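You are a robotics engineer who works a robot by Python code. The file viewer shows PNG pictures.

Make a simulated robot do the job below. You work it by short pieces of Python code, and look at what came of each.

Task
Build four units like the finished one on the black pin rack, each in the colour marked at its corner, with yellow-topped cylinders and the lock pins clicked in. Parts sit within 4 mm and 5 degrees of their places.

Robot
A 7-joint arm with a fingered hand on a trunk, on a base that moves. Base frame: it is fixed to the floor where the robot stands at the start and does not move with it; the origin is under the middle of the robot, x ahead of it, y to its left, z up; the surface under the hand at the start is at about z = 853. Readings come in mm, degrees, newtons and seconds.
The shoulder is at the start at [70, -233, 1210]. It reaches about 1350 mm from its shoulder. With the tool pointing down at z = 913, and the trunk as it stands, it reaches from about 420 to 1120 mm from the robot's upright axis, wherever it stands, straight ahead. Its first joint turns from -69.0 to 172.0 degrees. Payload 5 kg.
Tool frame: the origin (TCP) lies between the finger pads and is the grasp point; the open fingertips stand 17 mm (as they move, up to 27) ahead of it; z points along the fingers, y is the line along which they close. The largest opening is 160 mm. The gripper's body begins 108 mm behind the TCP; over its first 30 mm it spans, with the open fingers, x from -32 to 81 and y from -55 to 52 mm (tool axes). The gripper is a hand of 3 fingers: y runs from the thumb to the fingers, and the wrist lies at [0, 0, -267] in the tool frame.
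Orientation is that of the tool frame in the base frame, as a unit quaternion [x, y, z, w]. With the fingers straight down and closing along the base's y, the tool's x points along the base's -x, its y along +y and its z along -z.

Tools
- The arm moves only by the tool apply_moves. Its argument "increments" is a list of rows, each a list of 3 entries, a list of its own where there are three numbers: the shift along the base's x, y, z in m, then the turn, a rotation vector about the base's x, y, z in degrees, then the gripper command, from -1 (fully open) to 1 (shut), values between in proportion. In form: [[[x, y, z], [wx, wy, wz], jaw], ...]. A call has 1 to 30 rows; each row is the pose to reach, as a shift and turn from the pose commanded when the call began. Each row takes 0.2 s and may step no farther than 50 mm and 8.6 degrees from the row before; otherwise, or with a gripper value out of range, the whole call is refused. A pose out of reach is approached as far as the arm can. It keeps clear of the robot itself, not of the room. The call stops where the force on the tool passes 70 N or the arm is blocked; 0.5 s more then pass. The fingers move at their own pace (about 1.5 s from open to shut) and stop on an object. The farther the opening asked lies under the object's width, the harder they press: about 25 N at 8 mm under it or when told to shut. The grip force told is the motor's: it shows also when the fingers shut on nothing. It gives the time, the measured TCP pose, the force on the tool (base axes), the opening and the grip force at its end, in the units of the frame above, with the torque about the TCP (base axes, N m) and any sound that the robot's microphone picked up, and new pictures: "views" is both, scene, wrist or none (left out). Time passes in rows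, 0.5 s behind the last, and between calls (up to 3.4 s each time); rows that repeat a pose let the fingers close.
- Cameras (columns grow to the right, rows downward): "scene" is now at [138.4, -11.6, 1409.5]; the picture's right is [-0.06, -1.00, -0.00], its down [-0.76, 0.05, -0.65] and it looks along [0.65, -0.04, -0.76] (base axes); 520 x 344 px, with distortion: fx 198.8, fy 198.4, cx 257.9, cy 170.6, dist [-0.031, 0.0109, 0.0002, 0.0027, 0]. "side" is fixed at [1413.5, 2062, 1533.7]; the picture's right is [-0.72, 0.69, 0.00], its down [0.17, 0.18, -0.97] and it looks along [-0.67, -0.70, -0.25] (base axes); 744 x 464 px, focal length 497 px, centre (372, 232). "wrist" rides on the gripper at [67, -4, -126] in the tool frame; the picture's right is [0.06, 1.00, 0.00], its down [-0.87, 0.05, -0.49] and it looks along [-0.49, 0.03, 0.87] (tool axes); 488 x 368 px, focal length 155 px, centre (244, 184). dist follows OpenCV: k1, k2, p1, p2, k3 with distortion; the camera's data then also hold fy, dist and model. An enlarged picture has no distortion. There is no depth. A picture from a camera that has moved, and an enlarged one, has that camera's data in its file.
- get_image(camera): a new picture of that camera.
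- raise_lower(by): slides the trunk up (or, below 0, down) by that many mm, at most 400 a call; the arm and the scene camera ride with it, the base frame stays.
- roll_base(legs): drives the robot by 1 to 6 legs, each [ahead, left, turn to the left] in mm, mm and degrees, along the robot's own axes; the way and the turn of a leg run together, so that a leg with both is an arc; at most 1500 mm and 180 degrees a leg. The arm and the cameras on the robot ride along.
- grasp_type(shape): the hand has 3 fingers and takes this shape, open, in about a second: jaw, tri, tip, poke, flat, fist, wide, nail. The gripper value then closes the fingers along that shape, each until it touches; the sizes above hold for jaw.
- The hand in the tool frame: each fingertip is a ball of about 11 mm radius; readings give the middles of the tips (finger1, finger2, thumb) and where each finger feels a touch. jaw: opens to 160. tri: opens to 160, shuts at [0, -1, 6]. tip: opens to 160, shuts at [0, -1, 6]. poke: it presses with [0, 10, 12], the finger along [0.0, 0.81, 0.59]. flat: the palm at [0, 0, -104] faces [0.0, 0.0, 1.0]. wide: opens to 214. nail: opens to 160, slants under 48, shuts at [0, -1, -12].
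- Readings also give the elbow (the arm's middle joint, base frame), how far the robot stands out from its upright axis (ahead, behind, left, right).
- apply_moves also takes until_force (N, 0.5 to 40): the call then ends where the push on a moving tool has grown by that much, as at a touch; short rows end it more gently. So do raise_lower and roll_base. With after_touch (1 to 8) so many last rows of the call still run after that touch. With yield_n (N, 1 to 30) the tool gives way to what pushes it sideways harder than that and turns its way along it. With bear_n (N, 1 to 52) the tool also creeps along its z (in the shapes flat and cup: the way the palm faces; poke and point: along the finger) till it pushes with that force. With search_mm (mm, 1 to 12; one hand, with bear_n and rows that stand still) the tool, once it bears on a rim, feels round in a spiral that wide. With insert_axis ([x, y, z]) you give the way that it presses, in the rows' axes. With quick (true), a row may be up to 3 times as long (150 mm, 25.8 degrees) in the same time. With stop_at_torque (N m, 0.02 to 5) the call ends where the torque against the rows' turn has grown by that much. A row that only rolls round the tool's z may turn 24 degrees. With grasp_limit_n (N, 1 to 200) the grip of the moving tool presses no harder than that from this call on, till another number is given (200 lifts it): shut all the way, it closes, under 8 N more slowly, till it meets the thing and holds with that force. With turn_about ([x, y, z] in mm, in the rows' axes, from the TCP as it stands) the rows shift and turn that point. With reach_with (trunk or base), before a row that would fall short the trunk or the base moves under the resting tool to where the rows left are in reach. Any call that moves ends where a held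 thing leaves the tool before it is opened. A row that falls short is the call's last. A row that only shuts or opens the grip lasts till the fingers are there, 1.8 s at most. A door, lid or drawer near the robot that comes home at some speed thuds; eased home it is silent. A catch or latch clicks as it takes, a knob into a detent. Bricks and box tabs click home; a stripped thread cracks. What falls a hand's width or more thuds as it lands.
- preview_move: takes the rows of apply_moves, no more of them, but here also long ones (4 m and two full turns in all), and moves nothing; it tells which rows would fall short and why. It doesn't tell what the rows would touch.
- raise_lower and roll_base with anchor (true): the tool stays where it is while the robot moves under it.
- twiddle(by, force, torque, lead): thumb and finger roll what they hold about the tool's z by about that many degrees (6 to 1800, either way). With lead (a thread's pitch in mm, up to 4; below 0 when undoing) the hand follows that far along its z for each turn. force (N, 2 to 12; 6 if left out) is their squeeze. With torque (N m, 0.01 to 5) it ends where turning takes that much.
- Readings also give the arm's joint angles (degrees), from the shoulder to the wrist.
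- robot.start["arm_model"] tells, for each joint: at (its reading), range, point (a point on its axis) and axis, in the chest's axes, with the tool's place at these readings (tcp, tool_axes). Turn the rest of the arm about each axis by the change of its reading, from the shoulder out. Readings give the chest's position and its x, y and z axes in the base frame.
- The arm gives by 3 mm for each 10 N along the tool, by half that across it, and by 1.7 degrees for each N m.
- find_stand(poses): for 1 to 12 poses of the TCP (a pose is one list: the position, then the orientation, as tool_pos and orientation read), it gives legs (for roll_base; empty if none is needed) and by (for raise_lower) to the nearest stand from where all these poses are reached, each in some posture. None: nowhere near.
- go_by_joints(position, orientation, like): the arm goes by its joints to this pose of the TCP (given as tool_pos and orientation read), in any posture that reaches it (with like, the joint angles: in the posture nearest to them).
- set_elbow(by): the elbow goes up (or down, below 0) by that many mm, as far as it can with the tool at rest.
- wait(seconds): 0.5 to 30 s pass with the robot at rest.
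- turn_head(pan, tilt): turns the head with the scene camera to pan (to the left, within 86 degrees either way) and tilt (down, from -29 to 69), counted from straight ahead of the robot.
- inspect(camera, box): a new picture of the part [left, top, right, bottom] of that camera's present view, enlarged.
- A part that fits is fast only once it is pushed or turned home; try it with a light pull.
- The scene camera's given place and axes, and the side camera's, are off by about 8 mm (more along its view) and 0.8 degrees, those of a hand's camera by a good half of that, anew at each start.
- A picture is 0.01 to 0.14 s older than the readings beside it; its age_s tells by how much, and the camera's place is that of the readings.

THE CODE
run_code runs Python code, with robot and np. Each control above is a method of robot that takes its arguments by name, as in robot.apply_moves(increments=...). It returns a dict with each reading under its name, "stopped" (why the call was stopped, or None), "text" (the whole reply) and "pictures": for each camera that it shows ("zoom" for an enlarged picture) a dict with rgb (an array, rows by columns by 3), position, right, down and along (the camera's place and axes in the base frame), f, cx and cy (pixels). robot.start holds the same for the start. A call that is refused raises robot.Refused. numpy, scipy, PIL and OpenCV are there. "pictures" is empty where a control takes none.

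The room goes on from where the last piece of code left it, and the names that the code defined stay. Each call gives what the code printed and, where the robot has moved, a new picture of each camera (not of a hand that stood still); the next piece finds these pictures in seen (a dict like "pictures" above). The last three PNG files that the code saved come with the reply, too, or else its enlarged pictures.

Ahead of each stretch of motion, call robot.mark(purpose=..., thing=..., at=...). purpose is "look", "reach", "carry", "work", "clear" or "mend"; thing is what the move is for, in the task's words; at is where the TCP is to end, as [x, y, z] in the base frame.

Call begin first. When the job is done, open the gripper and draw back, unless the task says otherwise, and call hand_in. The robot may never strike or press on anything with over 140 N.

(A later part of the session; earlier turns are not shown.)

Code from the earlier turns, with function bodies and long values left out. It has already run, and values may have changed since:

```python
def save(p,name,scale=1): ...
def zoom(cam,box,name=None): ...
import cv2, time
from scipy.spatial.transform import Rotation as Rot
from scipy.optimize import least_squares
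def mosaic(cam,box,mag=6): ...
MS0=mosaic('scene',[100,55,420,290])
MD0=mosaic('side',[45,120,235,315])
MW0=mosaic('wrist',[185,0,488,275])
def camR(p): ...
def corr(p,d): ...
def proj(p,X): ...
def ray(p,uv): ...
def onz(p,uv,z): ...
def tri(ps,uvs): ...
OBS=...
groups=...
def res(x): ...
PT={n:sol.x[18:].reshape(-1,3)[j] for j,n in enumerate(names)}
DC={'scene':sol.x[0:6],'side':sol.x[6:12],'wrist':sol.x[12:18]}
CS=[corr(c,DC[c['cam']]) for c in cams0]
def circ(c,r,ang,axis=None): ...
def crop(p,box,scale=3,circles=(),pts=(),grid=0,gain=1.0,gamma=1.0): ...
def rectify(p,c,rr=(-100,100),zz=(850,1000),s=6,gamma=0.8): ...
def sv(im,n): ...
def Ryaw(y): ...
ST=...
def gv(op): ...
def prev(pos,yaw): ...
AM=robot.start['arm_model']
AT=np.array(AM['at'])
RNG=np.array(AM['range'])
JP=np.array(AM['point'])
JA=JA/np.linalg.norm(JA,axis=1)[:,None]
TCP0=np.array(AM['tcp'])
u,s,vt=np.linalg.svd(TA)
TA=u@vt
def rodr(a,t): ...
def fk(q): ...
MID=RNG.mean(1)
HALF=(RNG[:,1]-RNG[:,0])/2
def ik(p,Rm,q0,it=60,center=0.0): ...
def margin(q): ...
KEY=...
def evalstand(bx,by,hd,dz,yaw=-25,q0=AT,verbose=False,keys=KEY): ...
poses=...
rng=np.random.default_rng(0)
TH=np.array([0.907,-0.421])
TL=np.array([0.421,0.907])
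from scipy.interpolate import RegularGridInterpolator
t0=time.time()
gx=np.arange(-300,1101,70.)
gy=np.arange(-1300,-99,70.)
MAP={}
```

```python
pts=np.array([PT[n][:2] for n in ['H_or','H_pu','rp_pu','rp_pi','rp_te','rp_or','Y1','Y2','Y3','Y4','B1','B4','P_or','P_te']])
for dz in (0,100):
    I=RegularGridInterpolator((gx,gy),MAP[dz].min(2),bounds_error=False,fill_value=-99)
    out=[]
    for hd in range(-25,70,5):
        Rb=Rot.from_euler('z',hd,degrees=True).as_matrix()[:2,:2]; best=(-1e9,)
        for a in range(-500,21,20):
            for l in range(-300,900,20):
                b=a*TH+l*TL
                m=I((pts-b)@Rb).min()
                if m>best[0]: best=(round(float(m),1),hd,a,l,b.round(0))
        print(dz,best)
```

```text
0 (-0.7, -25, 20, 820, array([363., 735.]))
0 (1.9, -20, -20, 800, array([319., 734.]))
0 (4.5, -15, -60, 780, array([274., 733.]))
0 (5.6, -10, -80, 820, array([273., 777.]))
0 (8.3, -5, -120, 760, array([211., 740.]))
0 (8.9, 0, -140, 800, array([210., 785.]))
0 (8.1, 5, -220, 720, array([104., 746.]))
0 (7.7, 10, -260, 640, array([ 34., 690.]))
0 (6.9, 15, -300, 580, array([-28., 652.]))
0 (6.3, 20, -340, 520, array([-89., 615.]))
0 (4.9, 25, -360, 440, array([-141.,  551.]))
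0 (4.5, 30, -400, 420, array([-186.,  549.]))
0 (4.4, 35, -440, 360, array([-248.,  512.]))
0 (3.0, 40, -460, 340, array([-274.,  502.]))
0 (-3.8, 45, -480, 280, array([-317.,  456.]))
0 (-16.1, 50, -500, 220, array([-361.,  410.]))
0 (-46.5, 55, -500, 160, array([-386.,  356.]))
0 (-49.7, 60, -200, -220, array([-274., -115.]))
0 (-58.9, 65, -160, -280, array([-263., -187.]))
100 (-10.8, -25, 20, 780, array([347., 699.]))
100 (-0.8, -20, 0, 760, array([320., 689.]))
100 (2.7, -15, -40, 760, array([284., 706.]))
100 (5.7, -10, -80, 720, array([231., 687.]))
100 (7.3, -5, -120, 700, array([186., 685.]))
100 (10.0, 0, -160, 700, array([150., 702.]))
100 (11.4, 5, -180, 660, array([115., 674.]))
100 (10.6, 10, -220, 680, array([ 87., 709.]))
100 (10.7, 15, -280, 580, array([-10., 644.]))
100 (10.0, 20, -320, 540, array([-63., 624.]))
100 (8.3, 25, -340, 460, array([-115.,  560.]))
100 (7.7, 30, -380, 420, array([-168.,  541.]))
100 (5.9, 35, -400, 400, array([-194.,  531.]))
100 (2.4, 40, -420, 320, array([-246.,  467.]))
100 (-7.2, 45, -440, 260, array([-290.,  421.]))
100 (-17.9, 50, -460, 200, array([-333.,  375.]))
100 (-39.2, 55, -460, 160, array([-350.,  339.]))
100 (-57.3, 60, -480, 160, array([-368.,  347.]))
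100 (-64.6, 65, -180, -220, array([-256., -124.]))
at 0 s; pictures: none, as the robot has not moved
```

```python
QB=np.array([110,25,-118,105,-62,10,85.])
gxB=np.arange(200,1201,70.); gyB=np.arange(-900,601,70.)
MAPB={}
t0=time.time()
for dz in (0,150,300):
    Mm=np.zeros((len(gxB),len(gyB),2))
    for i,x in enumerate(gxB):
        for j,y in enumerate(gyB):
            yw=np.degrees(np.arctan2(y+228,x-70))
            for k,z in enumerate((890,1110)):
                q,e,er,el=ik(np.array([x,y,z-1209-dz]),Ryaw(yw*0.7).as_matrix(),QB,center=0.5,it=22)
                Mm[i,j,k]=margin(q).min()-e-er
    MAPB[dz]=Mm
    print('dz',dz,time.time()-t0); print('   y:',' '.join('%4d'%y for y in gyB[::-1]))
    for i in range(len(gxB)-1,-1,-1): print('%5d'%gxB[i],' '.join('%4.0f'%max(v,-99) for v in Mm[i,::-1].min(1)))
for dz in MAPB:
    I=RegularGridInterpolator((gxB,gyB),MAPB[dz].min(2),bounds_error=False,fill_value=-99)
    for hd in range(-40,30,10):
        Rb=Rot.from_euler('z',hd,degrees=True).as_matrix()[:2,:2]; best=(-1e9,)
        for a in range(-400,21,20):
            for l in range(-300,700,20):
                b=a*TH+l*TL
                m=I((pts-b)@Rb).min()
                if m>best[0]: best=(round(float(m),1),hd,a,l,b.round(0))
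        print(dz,best)
```

```text
dz 0 12.201520204544067
   y:  570  500  430  360  290  220  150   80   10  -60 -130 -200 -270 -340 -410 -480 -550 -620 -690 -760 -830 -900
 1180  -99  -99  -99  -99  -99  -99  -99  -99  -99  -99  -99  -99  -99  -99  -99  -99  -99  -99  -99  -99  -99  -99
 1110  -99  -99  -99  -99  -99  -99  -99  -99  -99  -99  -99  -99  -99  -99  -99  -99  -99  -99  -99  -99  -99  -99
 1040  -99  -99  -99  -99  -99  -99  -99  -99  -99  -99  -84  -82  -99  -99  -99  -99  -99  -99  -99  -99  -99  -99
  970  -99  -99  -99  -99  -99  -92  -18    5    8    9    9    8    6    4    1  -19  -77  -99  -99  -99  -99  -99
  900  -99  -99  -99  -99  -23    6   14   16   16   15   14   13   11    9    6    4    1  -15  -63  -99  -99  -99
  830  -99  -99  -99  -53    5   13   19   19   18   17   16   14   13   11    8    6    3    1  -11  -38  -99  -99
  760  -99  -99  -96    2   10   18   21   20   19   18   16   14   12   10    8    6    3    1  -11  -31  -51  -99
  690  -99  -99  -33    6   14   20   22   21   20   18   16   14   11    9    6    4    1  -13  -40  -58  -68  -75
  620  -99  -99    0    7   14   21   23   22   20   18   16   13   10    7    4    0  -20  -55  -84  -99  -99  -99
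  550  -99  -98    0    7   14   21   23   22   17   14   11   10    9    5    0  -34  -96  -99  -99  -99  -99  -99
  480  -99  -99   -5    6   13   19   20   14    9    5    2    1    1    2  -34  -99  -99  -99  -99  -99  -99  -99
  410  -99  -99  -27    4   10   16   13    7    2  -33  -68  -84  -80  -57  -88  -99  -99  -99  -99  -99  -99  -99
  340  -99  -99  -58    1    7   13    8    1  -62  -99  -99  -99  -99  -99  -99  -99  -99  -99  -99  -99  -99  -99
  270  -99  -99  -95  -30    2    8    3  -53  -99  -99  -99  -99  -99  -99  -99  -99  -99  -99  -99  -99  -99  -99
  200  -99  -99  -99  -78  -27    1   -6  -99  -99  -99  -99  -99  -99  -99  -99  -99  -99  -99  -99  -99  -90  -77
dz 150 21.465317964553833
   y:  570  500  430  360  290  220  150   80   10  -60 -130 -200 -270 -340 -410 -480 -550 -620 -690 -760 -830 -900
 1180  -99  -99  -99  -99  -99  -99  -99  -99  -99  -99  -99  -99  -99  -99  -99  -99  -99  -99  -99  -99  -99  -99
 1110  -99  -99  -99  -99  -99  -99  -99  -99  -99  -99  -99  -99  -99  -99  -99  -99  -99  -99  -99  -99  -99  -99
 1040  -99  -99  -99  -99  -99  -99  -99  -65    1    7    9   10    9    7    3  -51  -99  -99  -99  -99  -99  -99
  970  -99  -99  -99  -99  -83    0   10   16   16   16   16   15   14   13   12   11    9    4  -99  -99  -99  -99
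  900  -99  -99  -99  -99    0   10   18   18   18   18   17   16   15   14   12   11   10    8    7    1  -99  -99
  830  -99  -99  -99  -27    8   16   20   20   19   19   18   16   15   13   12   10    9    7    6    5    4  -99
  760  -99  -99  -92    4   11   18   21   21   20   19   18   16   15   13   11    9    7    5    4    3    2    2
  690  -99  -99  -32    6   13   20   22   22   21   20   18   16   14   11    9    6    4    2    0   -5   -8   -7
  620  -99  -99   -9    7   13   20   23   23   22   20   18   16   13   10    7    3   -2  -28  -49  -61  -61  -51
  550  -99  -99   -9    6   12   19   23   21   17   13   11   10   10    8    4  -12  -58  -99  -99  -99  -99  -99
  480  -99  -99  -24    5   11   17   20   14    9    5    2    1    1    3   -3  -69  -99  -99  -99  -99  -99  -99
  410  -99  -99  -50    2    8   14   13    7    1  -37  -72  -88  -83  -60  -55  -99  -99  -99  -99  -99  -99  -99
  340  -99  -99  -85  -15    4    9    7    0  -67  -99  -99  -99  -99  -99  -99  -99  -99  -41   -9   -0   -1   -8
  270  -99  -99  -99  -62   -7    4    3  -58  -99  -99  -99  -99  -99  -99  -99  -99  -37    4    7    7    7    6
  200  -99  -99  -99  -99  -64  -24  -11  -99  -99  -99  -99  -99  -99  -99  -99  -99  -74    0    9   12   12   11
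dz 300 34.92999482154846
   y:  570  500  430  360  290  220  150   80   10  -60 -130 -200 -270 -340 -410 -480 -550 -620 -690 -760 -830 -900
 1180  -99  -99  -99  -99  -99  -99  -99  -99  -99  -99  -99  -99  -99  -99  -99  -99  -99  -99  -99  -99  -99  -99
 1110  -99  -99  -99  -99  -99  -99  -99  -99  -99  -99  -99  -99  -99  -99  -99  -99  -99  -99  -99  -99  -99  -99
 1040  -99  -99  -99  -99  -99  -99  -99  -99  -99  -42    3    8    8    4  -25  -99  -99  -99  -99  -99  -99  -99
  970  -99  -99  -99  -99  -99  -99   -9   13   18   18   18   17   17   16   15   14   13    4  -99  -99  -99  -99
  900  -99  -99  -99  -99  -85    6   16   19   20   19   19   18   17   16   16   15   14   13   12    3  -99  -99
  830  -99  -99  -99  -99    5   14   19   20   21   20   20   19   18   16   15   14   13   12   11   11   10  -95
  760  -99  -99  -99    1   10   18   20   21   22   21   20   19   17   16   14   13   12   11   10   10    9    9
  690  -99  -99  -66    5   12   19   21   22   22   21   20   18   17   15   13   11   10    8    8    7    7    7
  620  -99  -99  -21    6   13   20   21   22   22   21   20   18   16   14   11    9    7    5    4    3    4    4
  550  -99  -99  -10    6   13   19   21   22   19   16   13   12   12   12    9    6    3    1    0   -1   -1    0
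  480  -99  -99  -19    5   11   17   20   16   11    7    5    3    4    5    6    2   -3   -8   -5   -1   -1   -3
  410  -99  -99  -43    3    9   15   15    9    4   -5  -39  -55  -52  -32    0   -7   -4    2    4    5    5    4
  340  -99  -99  -77   -8    5   10   10    3  -33  -90  -99  -99  -99  -99  -68  -17    4    9   11   11   11   10
  270  -99  -99  -99  -54    0    5    5  -23  -99  -99  -99  -99  -99  -99  -99  -77   -7    7   15   17   17   15
  200  -99  -99  -99  -99  -57  -17    1  -69  -99  -99  -99  -99  -99  -99  -99  -99  -50    3   12   20   21   20
0 (3.9, -40, -100, 440, array([ 95., 441.]))
0 (-0.6, -30, -140, 360, array([ 25., 385.]))
0 (-17.1, -20, -180, 240, array([-62., 293.]))
0 (-41.6, -10, -120, 80, array([-75., 123.]))
0 (-73.3, 0, -100, 0, array([-91.,  42.]))
0 (-111.4, 10, -280, -80, array([-288.,   45.]))
0 (-141.7, 20, -240, -160, array([-285.,  -44.]))
150 (6.7, -40, -120, 480, array([ 93., 486.]))
150 (4.2, -30, -180, 380, array([ -3., 420.]))
150 (0.6, -20, -240, 300, array([-91., 373.]))
150 (-14.6, -10, -120, 100, array([-67., 141.]))
150 (-44.8, 0, -120, 0, array([-109.,   51.]))
150 (-83.4, 10, -120, -60, array([-134.,   -4.]))
150 (-99.0, 20, -400, -260, array([-472.,  -67.]))
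300 (10.5, -40, -100, 500, array([120., 496.]))
300 (8.3, -30, -180, 460, array([ 30., 493.]))
300 (5.2, -20, -180, 300, array([-37., 348.]))
300 (0.1, -10, -200, 220, array([-89., 284.]))
300 (-0.3, 0, -220, 220, array([-107.,  292.]))
300 (-0.8, 10, -180, 240, array([-62., 293.]))
300 (-0.4, 20, -200, 140, array([-122.,  211.]))
at 0 s; pictures: none, as the robot has not moved
```

```python
def prev_stand(bx,by,hd,dz,seq):
    Rb=Rot.from_euler('z',hd,degrees=True); rows=[]
    for n,z,yaw in seq:
        p=Rb.inv().apply(np.array([PT[n][0]-bx,PT[n][1]-by,z-dz]))+[3.9,0,0]
        rows.append([((p-ST['pos'])/1000).tolist(),np.degrees((Ryaw(yaw-hd)*ST['R'].inv()).as_rotvec()).tolist(),0.0])
    return robot.preview_move(increments=rows)['text'].split('fingertips')[0][:400]
seqs=[[('H_or',1030,-25),('H_or',905,-25),('rp_or',1000,-25),('rp_or',925,-25),('H_pu',1030,-25),('H_pu',905,-25),('rp_pu',1000,-25),('rp_pu',925,-25),('rp_te',925,-25),('rp_te',1120,-25),('rp_pi',925,-25),('rp_pi',1120,-25)],
[('rp_te',1020,-25),('Y4',1000,-25),('Y4',895,-25),('Y3',895,-25),('B1',885,-25),('B4',885,-25),('R_pu',865,-25),('rp_pu',1120,-70),('P_or',960,-70),('P_or',1110,-70),('P_te',1110,-90)]]
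for s in [(115,674,5,100),(104,746,5,0),(60,680,10,0),(150,720,2,0)]:
    print(s)
    for q in seqs: print('  ',prev_stand(*s,q))
evalstand(115,674,5,100,yaw=-40,verbose=True)
evalstand(104,720,5,0,yaw=-40,verbose=True)
```

```text
(115, 674, 5, 100)
   every row is in reach

   every row is in reach

(104, 746, 5, 0)
   every row is in reach

   every row is in reach

(60, 680, 10, 0)
   every row is in reach

   every row is in reach

(150, 720, 2, 0)
   every row is in reach

   every row is in reach

H_or 905 [-46. 128.  22. 129. -51.   2. 107.] 0.0 elbow [ 517.   43. 1533.] 14.7
H_or 1030 [-31. 128.  22. 131. -58.  14. 108.] 0.0 elbow [ 449.   37. 1598.] 12.6
H_pu 905 [-53. 132.  24. 102. -49.  16.  91.] 0.0 elbow [ 567.   77. 1517.] 12.6
H_pu 1030 [-42. 133.  23. 104. -57.  24.  90.] 0.0 elbow [ 522.   77. 1582.] 14.4
rp_pu 925 [-30. 118.  -1. 104. -52.  16.  72.] 0.0 elbow [ 405.  -28. 1521.] 29.3
rp_pu 1120 [-13. 127.  -6. 105. -60.  30.  70.] 0.0 elbow [ 349.   16. 1634.] 19.7
rp_pi 925 [ 23. 119. -59. 119. -50.  10.  57.] 0.0 elbow [ 165.  -56. 1549.] 24.9
rp_pi 1120 [ 27. 132. -46. 119. -61.  26.  55.] 0.0 elbow [ 102.    7. 1640.] 15.2
rp_te 925 [ -2. 115. -26. 130. -53.   4.  80.] 0.0 elbow [ 287.  -55. 1537.] 14.2
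rp_or 925 [-11. 114. -26.  95. -51.  21.  54.] 0.0 elbow [ 321.  -57. 1517.] 32.9
Y3 895 [ 32. 123. -80. 108. -42.  15.  39.] 0.0 elbow [ 105.  -49. 1548.] 24.2
Y4 895 [ 31. 120. -88.  89. -38.  27.  27.] 0.0 elbow [ 115.  -60. 1527.] 26.7
Y4 1000 [ 30. 127. -81.  90. -45.  31.  25.] 0.0 elbow [  94.  -28. 1582.] 20.0
Y1 895 [ 24. 118. -71. 100. -44.  18.  40.] 0.0 elbow [ 161.  -64. 1530.] 28.9
B1 885 [-26. 105. -31.  53. -45.  43.  25.] 0.0 elbow [ 333.  -85. 1411.] 38.5
B4 885 [ 14. 110. -69.  73. -42.  33.  28.] 0.0 elbow [ 221.  -86. 1474.] 36.6
P_or 960 [-34. 112. -28.  51. -42.  51.  31.] 0.0 elbow [ 379.  -62. 1453.] 32.3
P_or 1100 [-26. 119. -38.  51. -44.  60.  29.] 0.0 elbow [ 383.  -33. 1531.] 27.5
H_or 905 [-30. 125.  16. 128. -57.  13. 101.] 0.0 elbow [ 427.   65. 1481.] 15.8
H_or 1030 [-17. 129.  16. 127. -62.  26. 100.] 0.0 elbow [ 366.   82. 1546.] 16.7
H_pu 905 [-43. 131.  21. 100. -55.  24.  85.] 0.0 elbow [ 512.  113. 1465.] 15.8
H_pu 1030 [-34. 134.  19.  98. -62.  32.  82.] 0.0 elbow [ 474.  130. 1527.] 12.8
rp_pu 925 [-20. 122.  -6. 100. -56.  25.  67.] 0.0 elbow [ 368.   36. 1478.] 24.8
rp_pu 1120 [-10. 133.  -8.  96. -63.  40.  62.] 0.0 elbow [ 329.   98. 1580.] 13.8
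rp_pi 925 [ 23. 125. -53. 114. -55.  20.  52.] 0.0 elbow [ 133.   18. 1498.] 21.5
rp_pi 1120 [ 23. 137. -41. 110. -65.  36.  47.] 0.0 elbow [  98.   89. 1585.] 10.1
rp_te 925 [  8. 122. -29. 126. -57.  15.  75.] 0.0 elbow [ 223.   15. 1497.] 17.7
rp_or 925 [-10. 120. -27.  89. -53.  31.  50.] 0.0 elbow [ 310.   16. 1473.] 26.6
Y3 895 [ 30. 127. -72. 102. -49.  24.  35.] 0.0 elbow [  84.   20. 1486.] 19.8
Y4 895 [ 26. 123. -80.  82. -44.  36.  22.] 0.0 elbow [1.170e+02 1.000e+00 1.464e+03] 23.8
Y4 1000 [ 22. 129. -74.  81. -49.  42.  20.] 0.0 elbow [ 116.   33. 1518.] 17.9
Y1 895 [ 21. 123. -64.  95. -49.  28.  36.] 0.0 elbow [ 151.    4. 1476.] 24.3
B1 885 [-35. 111. -35.  44. -36.  59.  31.] 0.0 elbow [ 365.  -20. 1343.] 30.9
B4 885 [  4. 114. -61.  65. -44.  44.  24.] 0.0 elbow [ 239.  -25. 1411.] 33.1
P_or 960 [-40. 116. -36.  40. -27.  68.  41.] 0.0 elbow [ 405.    3. 1368.] 25.7
P_or 1100 [-34. 122. -46.  36. -22.  79.  44.] 0.0 elbow [ 407.   25. 1423.] 25.2
at 0 s; pictures: scene, wrist, side
```

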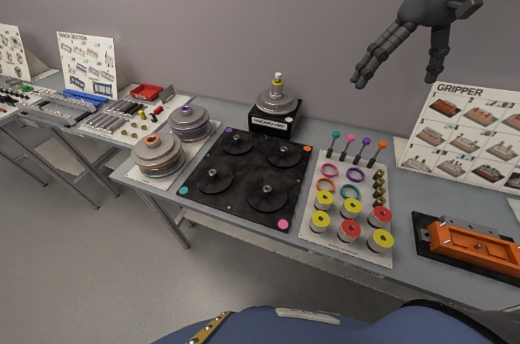

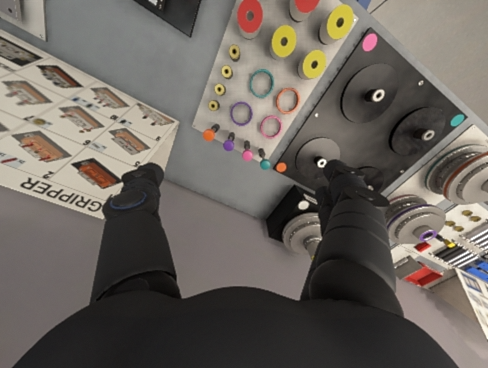

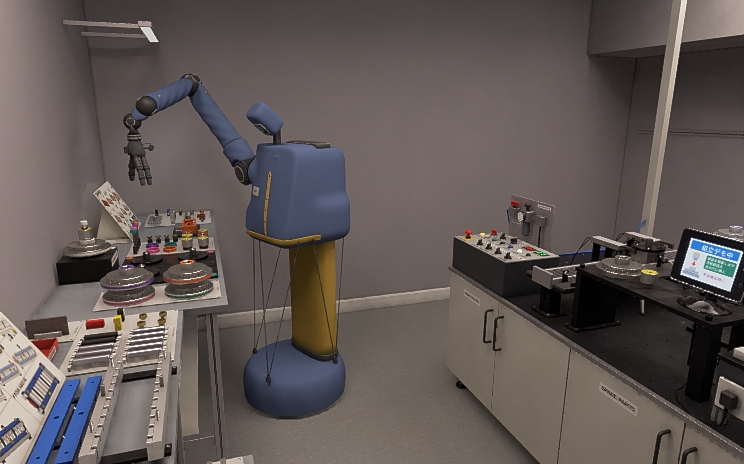

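```python
robot.mark(purpose='reach',thing='orange base',at=[720,390,1194])
r=robot.roll_base(legs=[[130,695,5]])
print(r['text'])
robot.mark(purpose='look',thing='black pin rack and parts',at=r['tool_pos'])
r=robot.turn_head(pan=-55,tilt=32)
print(r['text'])
ST.update(pos=np.array(r['tool_pos'],float),R=Rot.from_quat(r['orientation']),last=r)
```

```text
clock: 4.3
tool_pos: [718.8, 405.6, 1194.8]
orientation: [-0.053, 0.999, 0.0, 0.0]
force: [0.0, 0.2, 0.4]
torque: [0.0, -0.02, -0.03]
finger_gap: 159.9
grasp_force: 0.1
shape: jaw
fingertips: [[14.6, 90.4, 6.2], [-15.1, 89.1, 6.1], [0.2, -92.0, 5.2]]
joint angles: [-12.5, 141.6, 26.1, 120.0, -63.6, 44.1, 59.2]
elbow: [356.2, 160.4, 1641.3]
trunk travel left (down, up): [-600.0, 340.0]
robot x, y, heading: [94.4, 704.2, 5.9]
stands out: [657.0, 280.0, 280.0, 674.0]
chest position: [96.0, 701.3, 1208.7]
chest axes: [[0.9944, 0.1053, -0.0028], [-0.1053, 0.9944, 0.0039], [0.0032, -0.0036, 1.0]]
head pan, tilt: [-3.6, 49.1]
clock: 5.9
tool_pos: [718.1, 405.4, 1193.5]
orientation: [-0.053, 0.999, 0.001, 0.0]
force: [0.3, -0.3, 1.4]
torque: [0.02, -0.01, -0.02]
finger_gap: 159.9
grasp_force: 0.0
shape: jaw
fingertips: [[14.6, 90.4, 6.2], [-15.1, 89.1, 6.1], [0.2, -92.0, 5.2]]
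joint angles: [-12.5, 141.6, 26.0, 120.0, -63.6, 44.1, 59.2]
elbow: [348.7, 158.3, 1642.4]
trunk travel left (down, up): [-600.0, 340.0]
robot x, y, heading: [94.4, 704.0, 5.9]
stands out: [657.0, 280.0, 280.0, 675.0]
chest position: [96.4, 700.9, 1209.2]
chest axes: [[0.9945, 0.1051, -0.0028], [-0.1051, 0.9945, 0.0044], [0.0032, -0.0041, 1.0]]
head pan, tilt: [-55.0, 32.0]
at 6 s; pictures: scene, wrist, side
```

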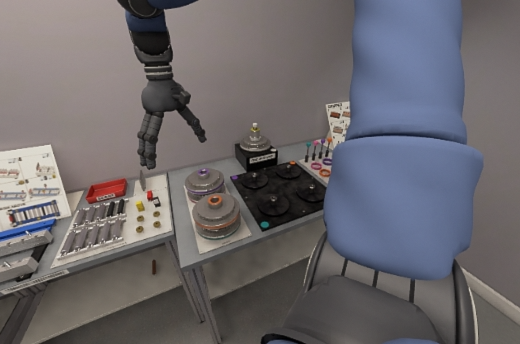

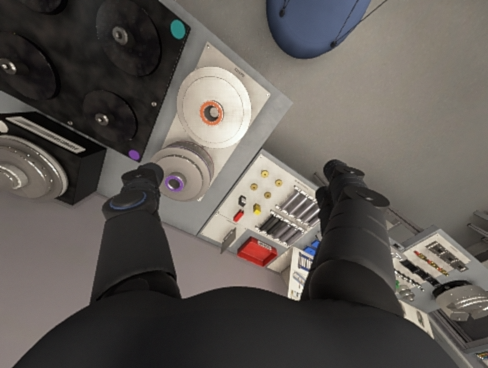

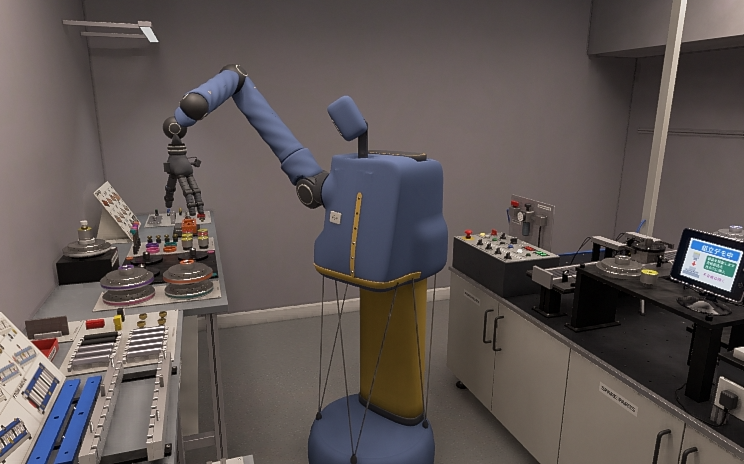

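```python
MW1=mosaic('wrist',[0,0,290,215]); MS1=mosaic('scene',[180,110,345,260])
save(MW1,'a.png'); save(MS1,'b.png')
print(r['orientation'], seen['wrist']['position'], MW1['position'], MW1['right'],MW1['down'],MW1['along'])
```

```text
[-0.053, 0.999, 0.001, 0.0] [ 654.8  394.1 1319.8] [ 654.8  394.1 1319.8] [-1.652e-01  9.863e-01  9.000e-04] [0.8596 0.1435 0.4905] [ 0.4836  0.0818 -0.8715]
at 6 s; pictures: a.png, b.png
```

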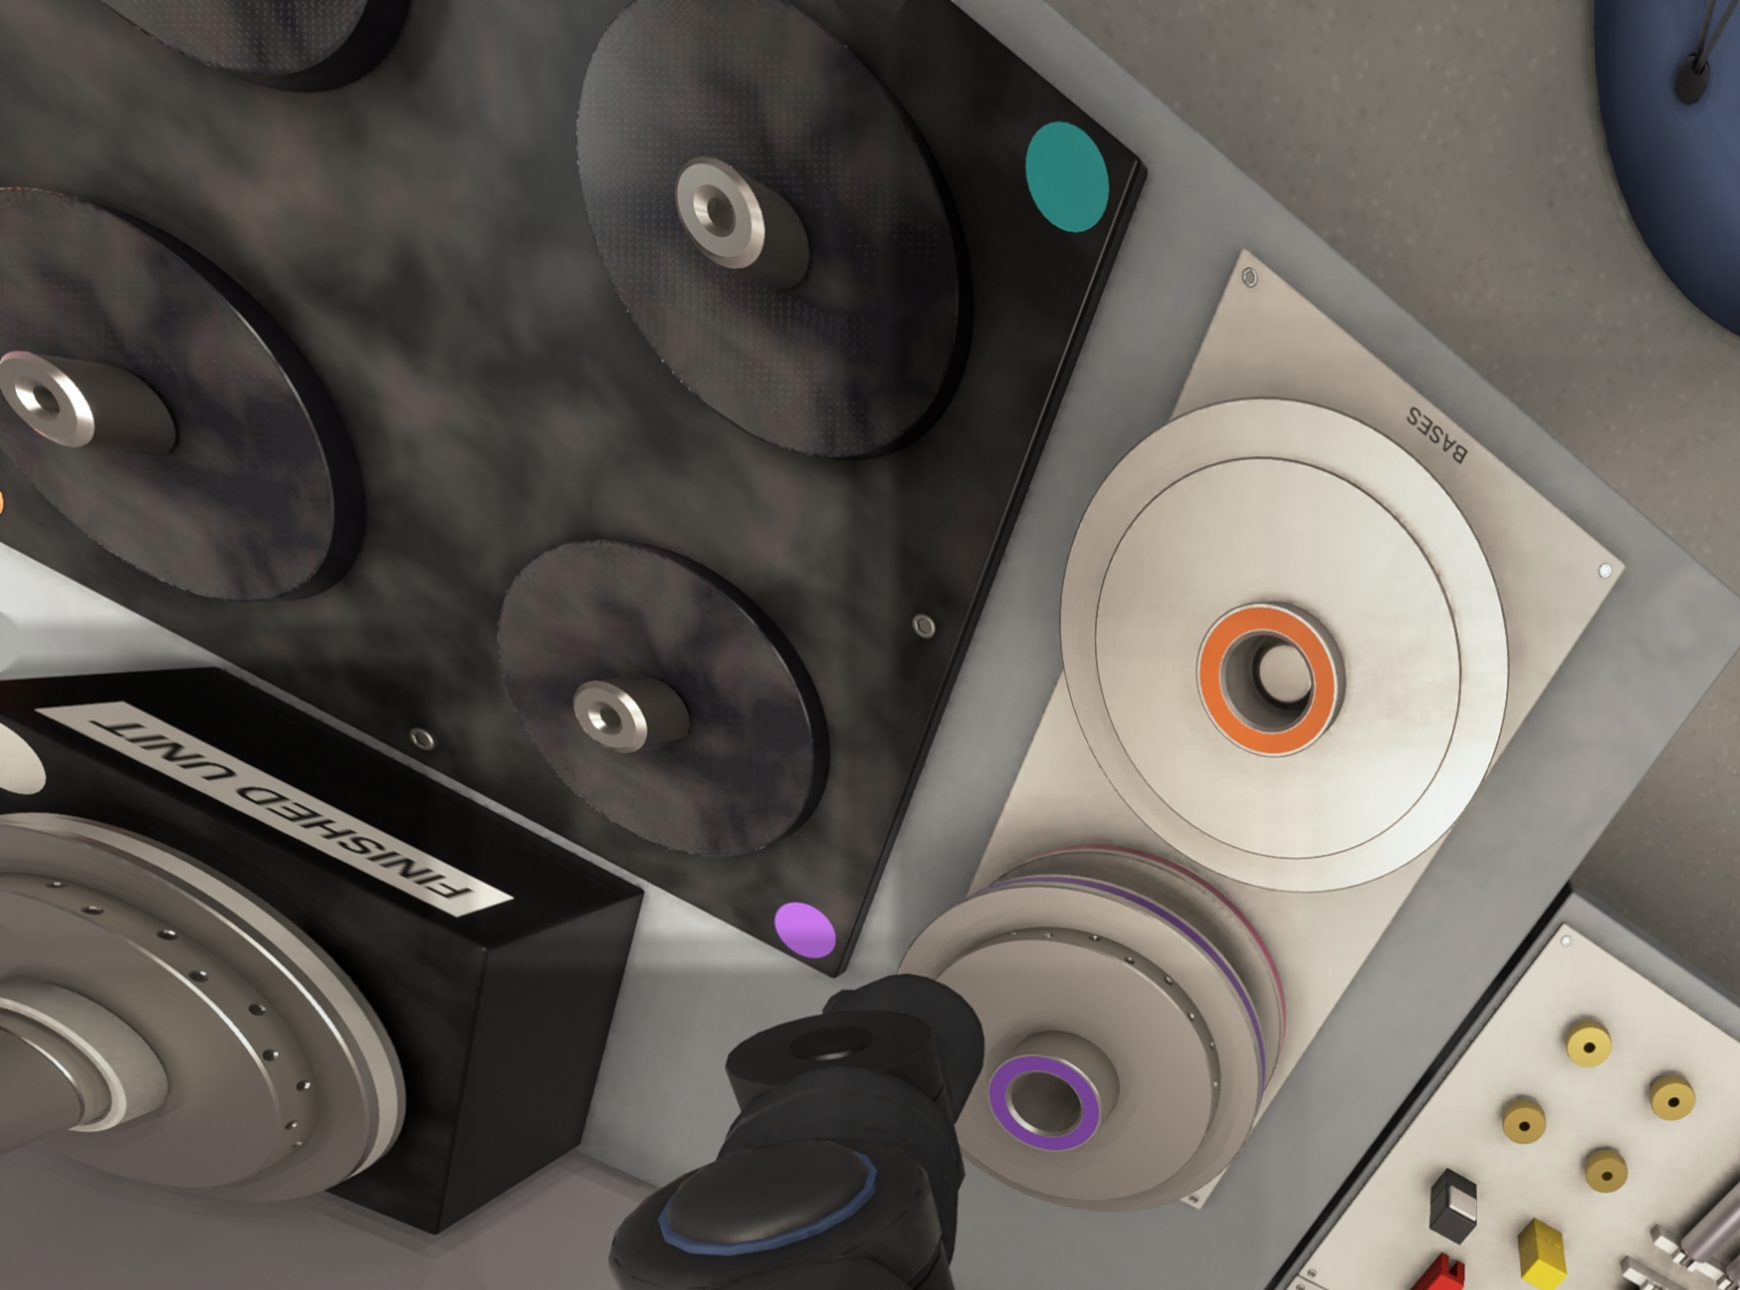

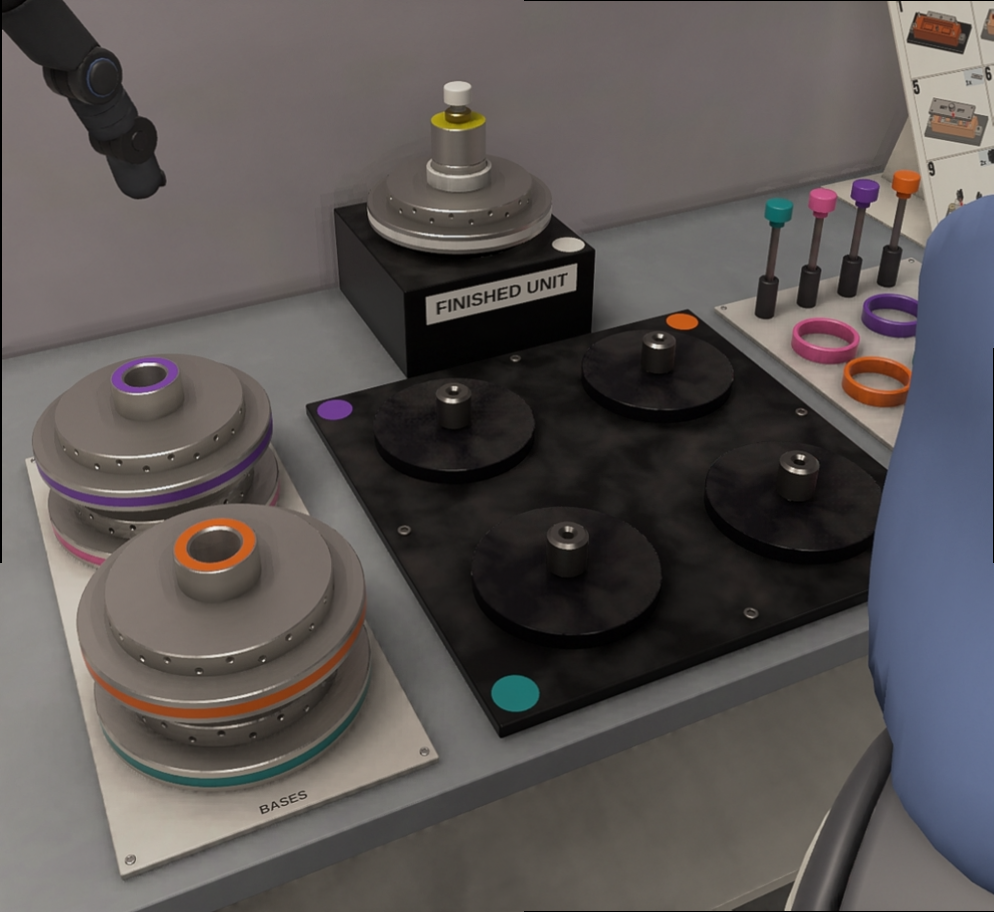

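```python
VIEWS=[MS0,MD0,MW0,MW1,MS1]
PO={}  # point observations (view, name)->uv
for n,o in OBS.items():
    for i in range(3):
        if o[i]: PO[(i,n)]=np.array(o[i])+0.5
for n,uv in {'dot_te':(1067,176),'dot_pu':(805,930),'rp_te':(714,212),'rp_pu':(604,717),'rp_or':(38,398),'rs_l':(924,626),'rs_b':(422,739),'bs_fr':(1249,277),'bs_fl':(1605,570),'H_or':(1268,680),'H_pu':(1044,1102)}.items(): PO[(3,n)]=np.array(uv)+0.5
for n,uv in {'dot_te':(515,693),'dot_pu':(335,409),'dot_or':(682,321),'rp_te':(568,531),'rp_pu':(454,389),'rp_or':(659,337),'rp_pi':(800,458),'rs_l':(404,530),'rs_b':(516,358),'rs_r':(801,411),'rs_f':(751,612),'bs_fr':(424,751),'bs_fl':(130,859),'H_or':(215,543),'H_pu':(145,375),'dot_fin':(568,244),'ts_bl':(723,308),'F_top':(457,88)}.items(): PO[(4,n)]=np.array(uv)+0.5
PO[(0,'dot_pu')]=np.array([800.5,468.5]); PO[(0,'rs_b')]=np.array([1026.5,513.5])
PT['dot_pu']=onz(CS[0],(800,468),857); PT['rs_b']=onz(CS[0],(1026,513),859)
names=list(PT); groups[0].append('dot_pu')
CI={'scene':0,'side':1,'wrist':2}
def res(x):
    nv=len(VIEWS); dv=x[18:18+6*nv].reshape(nv,6); X=x[18+6*nv:].reshape(-1,3)
    cs=[corr(c,x[6*CI[c['cam']]:][:6]+dv[i]) for i,c in enumerate(VIEWS)]; r=[]
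    for (i,n),uv in PO.items(): r+=list((proj(cs[i],X[names.index(n)])[0]-uv)/0.8)
    for i,s in enumerate([1,1,0.55]): r+=list(x[6*i:6*i+3]/(5*s))+list(x[6*i+3:6*i+6]/(0.5*s))
    r+=list((dv/[.4,.4,.4,.05,.05,.05]).ravel())
    for g in groups:
        z=np.array([X[names.index(n),2] for n in g]); r+=list((z-z.mean())/0.2)
    return np.array(r)
sol=least_squares(res,np.r_[DC['scene'],DC['side'],DC['wrist'],np.zeros(6*len(VIEWS)),np.array([PT[n] for n in names]).ravel()],loss='soft_l1')
print(sol.x[:18+30].reshape(-1,6).round(2), np.sqrt(np.mean(sol.fun**2)))
PT={n:sol.x[48:].reshape(-1,3)[j] for j,n in enumerate(names)}
print({n:PT[n].round(1).tolist() for n in names})
DC={'scene':sol.x[0:6],'side':sol.x[6:12],'wrist':sol.x[12:18]}
cov=np.linalg.inv(sol.jac.T@sol.jac); print(np.sqrt(np.diag(cov))[:18].round(2), np.sqrt(np.diag(cov))[48:60].round(2))
CS=[corr(c,DC[c['cam']]+sol.x[18+6*i:24+6*i]) for i,c in enumerate(VIEWS)]
```

```text
[[-6.290e+00  1.420e+00  2.500e-01 -3.000e-02  6.000e-02  6.500e-01]
 [ 9.900e-01  3.830e+00 -1.560e+00  2.800e-01  1.100e-01 -3.300e-01]
 [-7.500e-01 -2.860e+00 -1.032e+01  2.500e-01 -3.800e-01 -2.000e-02]
 [-0.000e+00 -1.300e-01 -1.000e-01  1.000e-02  2.000e-02 -2.000e-02]
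 [ 1.000e-02  2.000e-02 -1.000e-02  0.000e+00  0.000e+00 -0.000e+00]
 [-0.000e+00 -1.000e-02 -2.000e-02 -2.000e-02 -2.000e-02 -3.000e-02]
 [-1.000e-02 -4.000e-02 -3.000e-02  3.000e-02  1.000e-02  3.000e-02]
 [-2.000e-02  1.400e-01  1.000e-01 -1.000e-02 -2.000e-02  2.000e-02]] 0.7228852359505822
{'dot_or': [711.3, -239.4, 860.7], 'dot_te': [541.2, 224.0, 860.7], 'dot_pi': [394.6, -92.6, 860.8], 'rs_l': [702.2, 155.5, 862.5], 'rs_r': [550.8, -170.6, 862.7], 'rs_f': [463.1, 67.9, 862.6], 'rp_pu': [754.8, 38.9, 904.6], 'rp_or': [673.4, -136.6, 904.6], 'rp_te': [579.4, 120.9, 904.6], 'rp_pi': [497.4, -54.9, 904.5], 'ts_bl': [699.5, -297.1, 854.6], 'ts_br': [600.0, -510.8, 854.7], 'ts_fl': [358.4, -138.4, 854.8], 'ts_fr': [258.7, -352.4, 854.7], 'Y1': [449.1, -222.7, 907.4], 'Y2': [415.6, -295.2, 907.3], 'R1': [382.2, -367.9, 907.3], 'Y3': [381.4, -191.3, 907.3], 'R2': [347.5, -263.8, 907.3], 'Y4': [313.9, -336.4, 907.3], 'B1': [543.2, -448.0, 892.0], 'B2': [506.9, -431.0, 892.0], 'B3': [470.6, -414.6, 892.0], 'B4': [434.1, -397.6, 892.1], 'P_te': [661.8, -310.3, 971.8], 'P_pi': [640.9, -355.8, 971.9], 'P_pu': [619.9, -400.8, 971.9], 'P_or': [598.5, -445.7, 971.8], 'H_or': [687.8, 327.2, 970.4], 'H_pu': [873.5, 240.7, 970.3], 'bs_fl': [632.0, 450.3, 854.8], 'bs_fr': [557.9, 290.7, 854.6], 'bs_br': [925.1, 119.2, 854.7], 'dot_fin': [799.4, -171.8, 940.8], 'R_pi': [588.2, -290.7, 869.2], 'R_pu': [559.3, -375.8, 869.2], 'R_or': [521.2, -256.1, 869.3], 'R_te': [487.9, -328.2, 869.3], 'F_top': [899.3, -134.3, 1077.7], 'dot_pu': [858.2, 77.0, 860.7], 'rs_b': [789.5, -83.3, 863.2]}
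[1.69 2.75 2.38 0.07 0.08 0.07 2.56 3.32 3.25 0.07 0.08 0.08 1.5  2.4
 2.72 0.09 0.06 0.07] [1.46 1.58 3.35 1.31 1.48 3.34 1.37 1.53 3.35 1.34 1.5  3.36]
at 6 s; pictures: none, as the robot has not moved
```

```python
# nominal camera in tool frame, from the start picture
def toolpose(r): return np.array(r['tool_pos'],float),Rot.from_quat(r['orientation'])
tp,tR=toolpose(robot.start); w0=robot.start['pictures']['wrist']
CAM_T=tR.inv().apply(w0['position']-tp); CAM_R=tR.inv().as_matrix()@camR(w0)
tp1,tR1=toolpose(r); print(CAM_T, tR1.inv().apply(MW1['position']-tp1)); print(CAM_R.T.round(4)); print((tR1.inv().as_matrix()@camR(MW1)).T.round(4))
def sphere(p,c,rad):
    d=c-p['position']; D=np.linalg.norm(d); d/=D
    a=np.cross(d,[0,0,1.]); a/=np.linalg.norm(a); b=np.cross(d,a)
    return proj(p,circ(c-d*rad*rad/D,rad*np.sqrt(1-(rad/D)**2),np.arange(0,360,6.),np.array([a,b,d]).T))
tips=np.array([[15,90,6],[-15,90,6],[0,-92,5.2]])
MW1b=mosaic('wrist',[290,140,400,230])
def tipim(p,tp,tR,k,w=200,s=2,gamma=0.55):
    c=tp+tR.apply(tips[k]); uv=proj(p,c)[0]
    im=crop(p,[uv[0]-w,uv[1]-w,uv[0]+w,uv[1]+w],s,pts=np.vstack([sphere(p,tp+tR.apply(t),11) for t in tips]),gamma=gamma)
    o=np.zeros((2*w*s,2*w*s,3),np.uint8); o[:im.shape[0],:im.shape[1]]=im[:2*w*s,:2*w*s]; return o
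sv(np.vstack([np.hstack([tipim(corr(MW1,d),tp1,tR1,2,150),tipim(corr(MW1b,d),tp1,tR1,0,150)]) for d in (np.zeros(6),DC['wrist'])]),'a.png')
sv(np.hstack([tipim(CS[0],tp,tR,0,100,3),tipim(CS[1],tp,tR,0,100,3),tipim(CS[4],tp1,tR1,2,100,3)]),'b.png')
```

```text
[  64.98747001   -6.32998747 -125.6       ] [  64.12692436   -4.28674415 -126.31560235]
[[ 0.0619  0.9981 -0.0022]
 [-0.8696  0.0528 -0.4909]
 [-0.4898  0.0323  0.8712]]
[[ 0.0599  0.9982  0.0011]
 [-0.87    0.0527 -0.4903]
 [-0.4894  0.0284  0.8716]]
at 6 s; pictures: a.png, b.png
```

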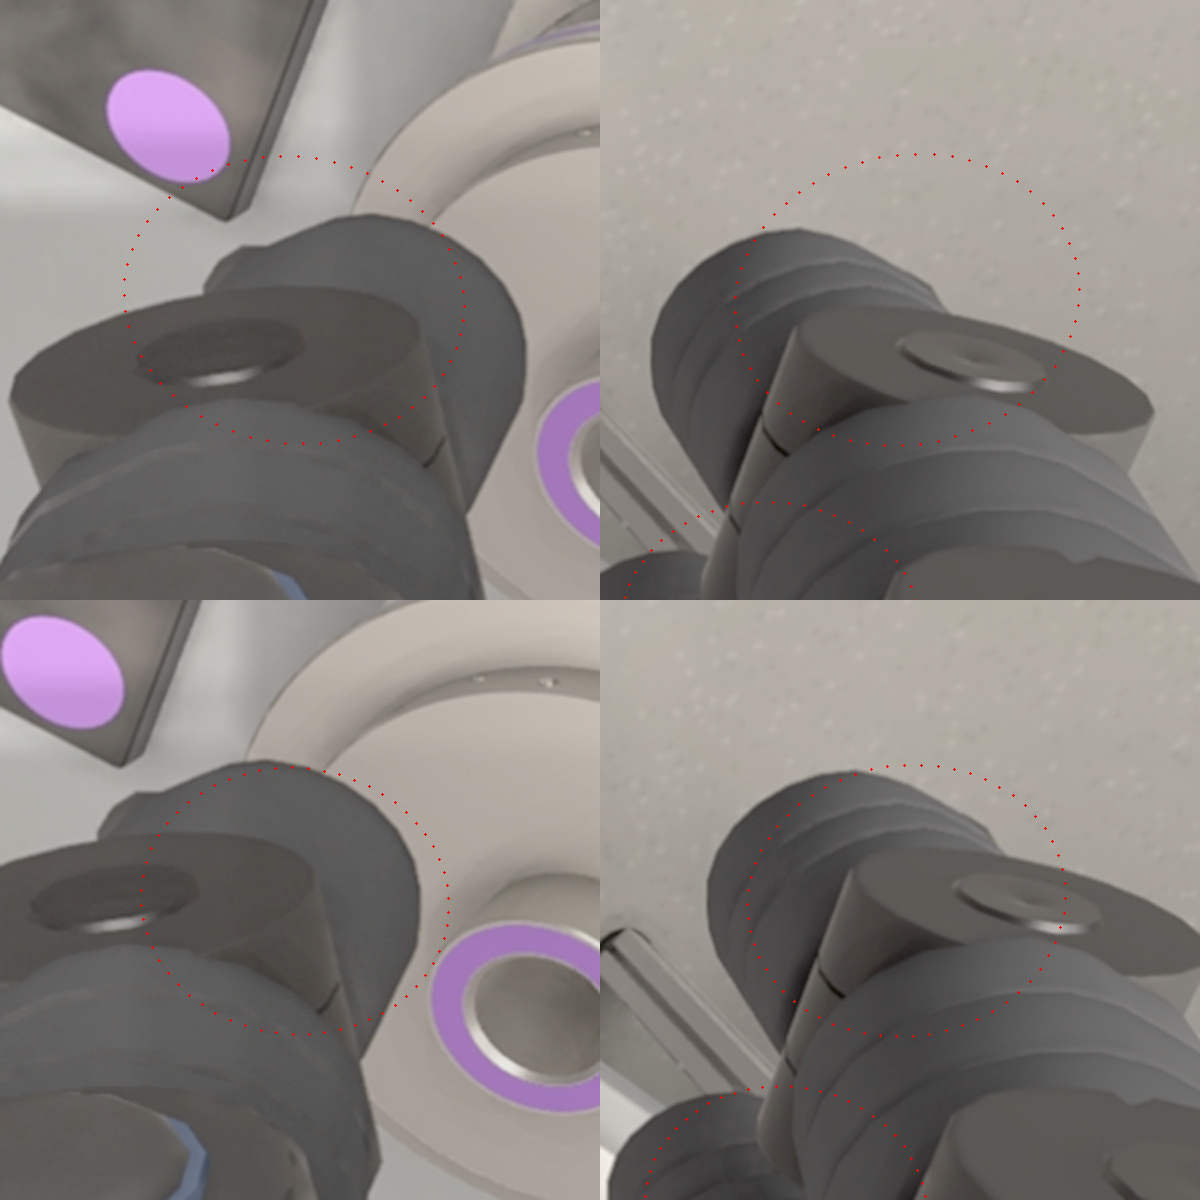

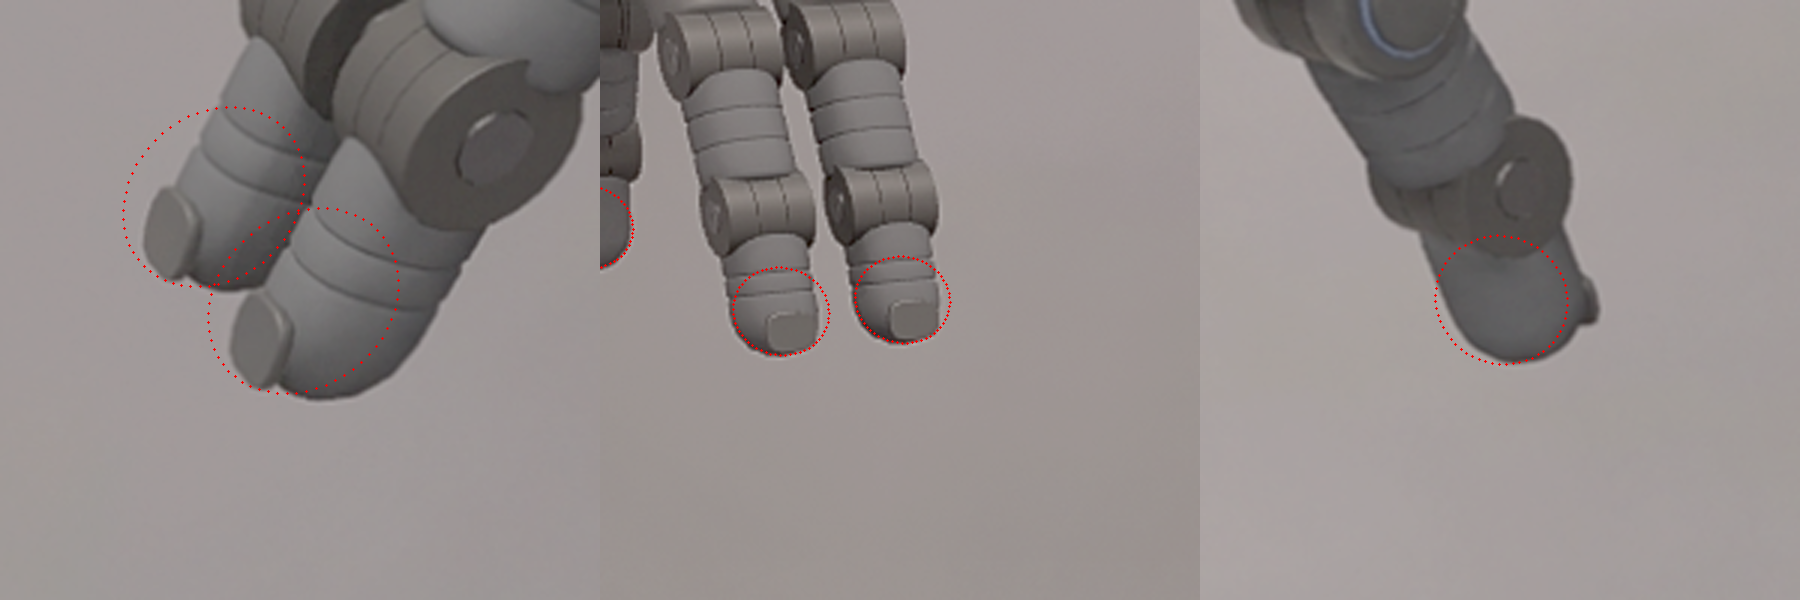

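```python
CAM_TN=np.array([67.,-4.,-126.]); CAM_RN=Rot.from_matrix(np.array([CAM_R,tR1.inv().as_matrix()@camR(MW1)])).mean().as_matrix()
def tool_from_cam(p):
    R=camR(p)@CAM_RN.T; return np.array(p['position'])-R@CAM_TN,Rot.from_matrix(R)
def tiltyaw(R):
    z=R.apply([0,0,1.]); x=R.apply([1.,0,0]); return np.array([np.degrees(z[0]),np.degrees(z[1]),np.degrees(np.arctan2(-x[1],-x[0]))])
LOG=[]
def report(r,extra=True):
    ST['last']=r; tp,tR=toolpose(r); s='t=%.1f stop=%s pos=%s ty=%s F=%s T=%s gap=%s gf=%s'%(r['clock'],r['stopped'],tp,tiltyaw(tR).round(2),r['force'],r['torque'],r['finger_gap'],r['grasp_force'])
    if 'wrist' in r['pictures']:
        cp,cR=tool_from_cam(r['pictures']['wrist']); ST['cp'],ST['cR']=cp,cR; s+='\n   cam-derived %s %s'%(cp.round(1),tiltyaw(cR).round(2))
    s+='\n   cmd %s %s tips %s q %s'%(ST['pos'].round(1),tiltyaw(ST['R']).round(2),r['fingertips'],np.round(r['joint angles']).astype(int).tolist())
    known=('clock','tool_pos','orientation','force:','torque','finger_gap','grasp_force','shape','fingertips','joint angles','elbow','trunk travel','robot x','stands out','chest','head pan')
    for l in r['text'].split('\n'):
        if l.strip() and not l.startswith(known): s+='\n   > '+l[:400]
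    LOG.append((r['clock'],tp,tR,ST['pos'].copy(),ST['R'],r['pictures'].get('wrist',{}).get('position')))
    print(s)
def path(wps,vmax=42,wmax=7.5,acc=14,blend=25):
    """wps: list of (pos, yaw or Rot, opening, [speed limit mm/row for this leg]); rounded corners, eased ends"""
    P=[ST['pos']]+[np.array(w[0],float) for w in wps]
    Rs=[ST['R']]+[w[1] if isinstance(w[1],Rot) else Ryaw(w[1]) for w in wps]
    G=[ST['g']]+[gv(w[2]) for w in wps]
    V=[w[3] if len(w)>3 else vmax for w in wps]
    W=[np.degrees((R*ST['R'].inv()).as_rotvec()) for R in Rs]
    Q=np.array([np.r_[p-P[0],w*vmax/wmax] for p,w in zip(P,W)])
    L=np.maximum(np.maximum(np.linalg.norm(np.diff(Q[:,:3],axis=0),axis=1),np.linalg.norm(np.diff(Q[:,3:],axis=0),axis=1)),1e-3); S=np.r_[0,np.cumsum(L)]
    s=np.linspace(0,S[-1],max(int(S[-1]*2),8)); D=np.stack([np.interp(s,S,c) for c in np.c_[Q,G].T],1)
    vl=np.array(V)[np.clip(np.searchsorted(S,s,side='right')-1,0,len(V)-1)].astype(float)
    for k in range(1,len(S)-1):
        b=min(blend,L[k-1]*0.45,L[k]*0.45); m=np.abs(s-S[k])<b
        if m.any():
            a0=np.array([np.interp(S[k]-b,S,c) for c in Q.T]); a2=np.array([np.interp(S[k]+b,S,c) for c in Q.T]); t=((s[m]-S[k]+b)/(2*b))[:,None]
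            D[m,:6]=(1-t)**2*a0+2*t*(1-t)*Q[k]+t*t*a2
    ds=s[1]-s[0]; v=vl.copy(); v[0]=min(v[0],3); v[-1]=min(v[-1],2)
    for i in range(1,len(v)): v[i]=min(v[i],np.sqrt(v[i-1]**2+2*acc*ds))
    for i in range(len(v)-2,-1,-1): v[i]=min(v[i],np.sqrt(v[i+1]**2+2*acc*0.7*ds))
    T=np.r_[0,np.cumsum(ds/((v[1:]+v[:-1])/2))]; n=max(int(np.ceil(T[-1])),1)
    out=np.stack([np.interp(np.linspace(0,T[-1],n+1)[1:],T,c) for c in D.T],1)
    return [[(o[:3]/1000).tolist(),(o[3:6]*wmax/vmax).tolist(),float(np.clip(o[6],-1,1))] for o in out]
def run(rows,views='wrist',**kw):
    assert len(rows)<=30,len(rows)
    r=robot.apply_moves(increments=rows,views=views,**kw)
    if r['stopped'] or kw.get('bear_n') or kw.get('yield_n'):
        if 'wrist' in r['pictures']: ST['pos']=np.array(r['tool_pos'],float)
        else: ST['pos']=np.array(r['tool_pos'],float)
        ST['R']=Rot.from_rotvec(np.radians(rows[-1][1]))*ST['R'] if not r['stopped'] else Rot.from_quat(r['orientation'])
    else:
        ST['pos']=ST['pos']+np.array(rows[-1][0])*1000; ST['R']=Rot.from_rotvec(np.radians(rows[-1][1]))*ST['R']
    ST['g']=rows[-1][2]; report(r); return r
def go(wps,views='wrist',hold=0,pk={},**kw):
    rows=path(wps,**pk); rows+= [rows[-1]]*hold
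    return run(rows,views,**kw)
print(tool_from_cam(w0)[0],tool_from_cam(MW1)[0],tiltyaw(tool_from_cam(w0)[1]),tiltyaw(tool_from_cam(MW1)[1]))
ST['pos'],ST['R']=np.array([718.4,405.5,1194.0]),tool_from_cam(MW1)[1]
tgt=[PT['H_or'][0],PT['H_or'][1],1025]
robot.mark(purpose='reach',thing='orange base',at=[tgt[0],tgt[1],965])
r=go([(tgt,-35,72)],hold=1)
```

```text
[ 594.33620726 -364.45889269 1193.42381913] [ 720.98852194  405.14167015 1193.79142456] [ 0.01465355  0.09478882 -0.05758373] [-0.01051401  0.01857252  6.01672903]
t=9.1 stop=None pos=[ 685.2  329.9 1027.2] ty=[  0.07  -0.14 -34.91] F=[0.1, 0.0, 0.5] T=[-0.01, 0.01, 0.01] gap=71.5 gf=0.0
   cam-derived [ 688.1  329.3 1026.7] [  0.16  -0.11 -34.8 ]
   cmd [ 687.8  327.2 1025. ] [ -0.  -0. -35.] tips [[14.5, 46.7, 7.1], [-15.2, 46.4, 7.0], [-0.2, -48.2, 4.3]] q [-20, 125, 23, 129, -68, 24, 98]
   > joints allow a turn about the tool's z of: [70.0, -270.0]
at 9 s; pictures: scene, wrist, side
```

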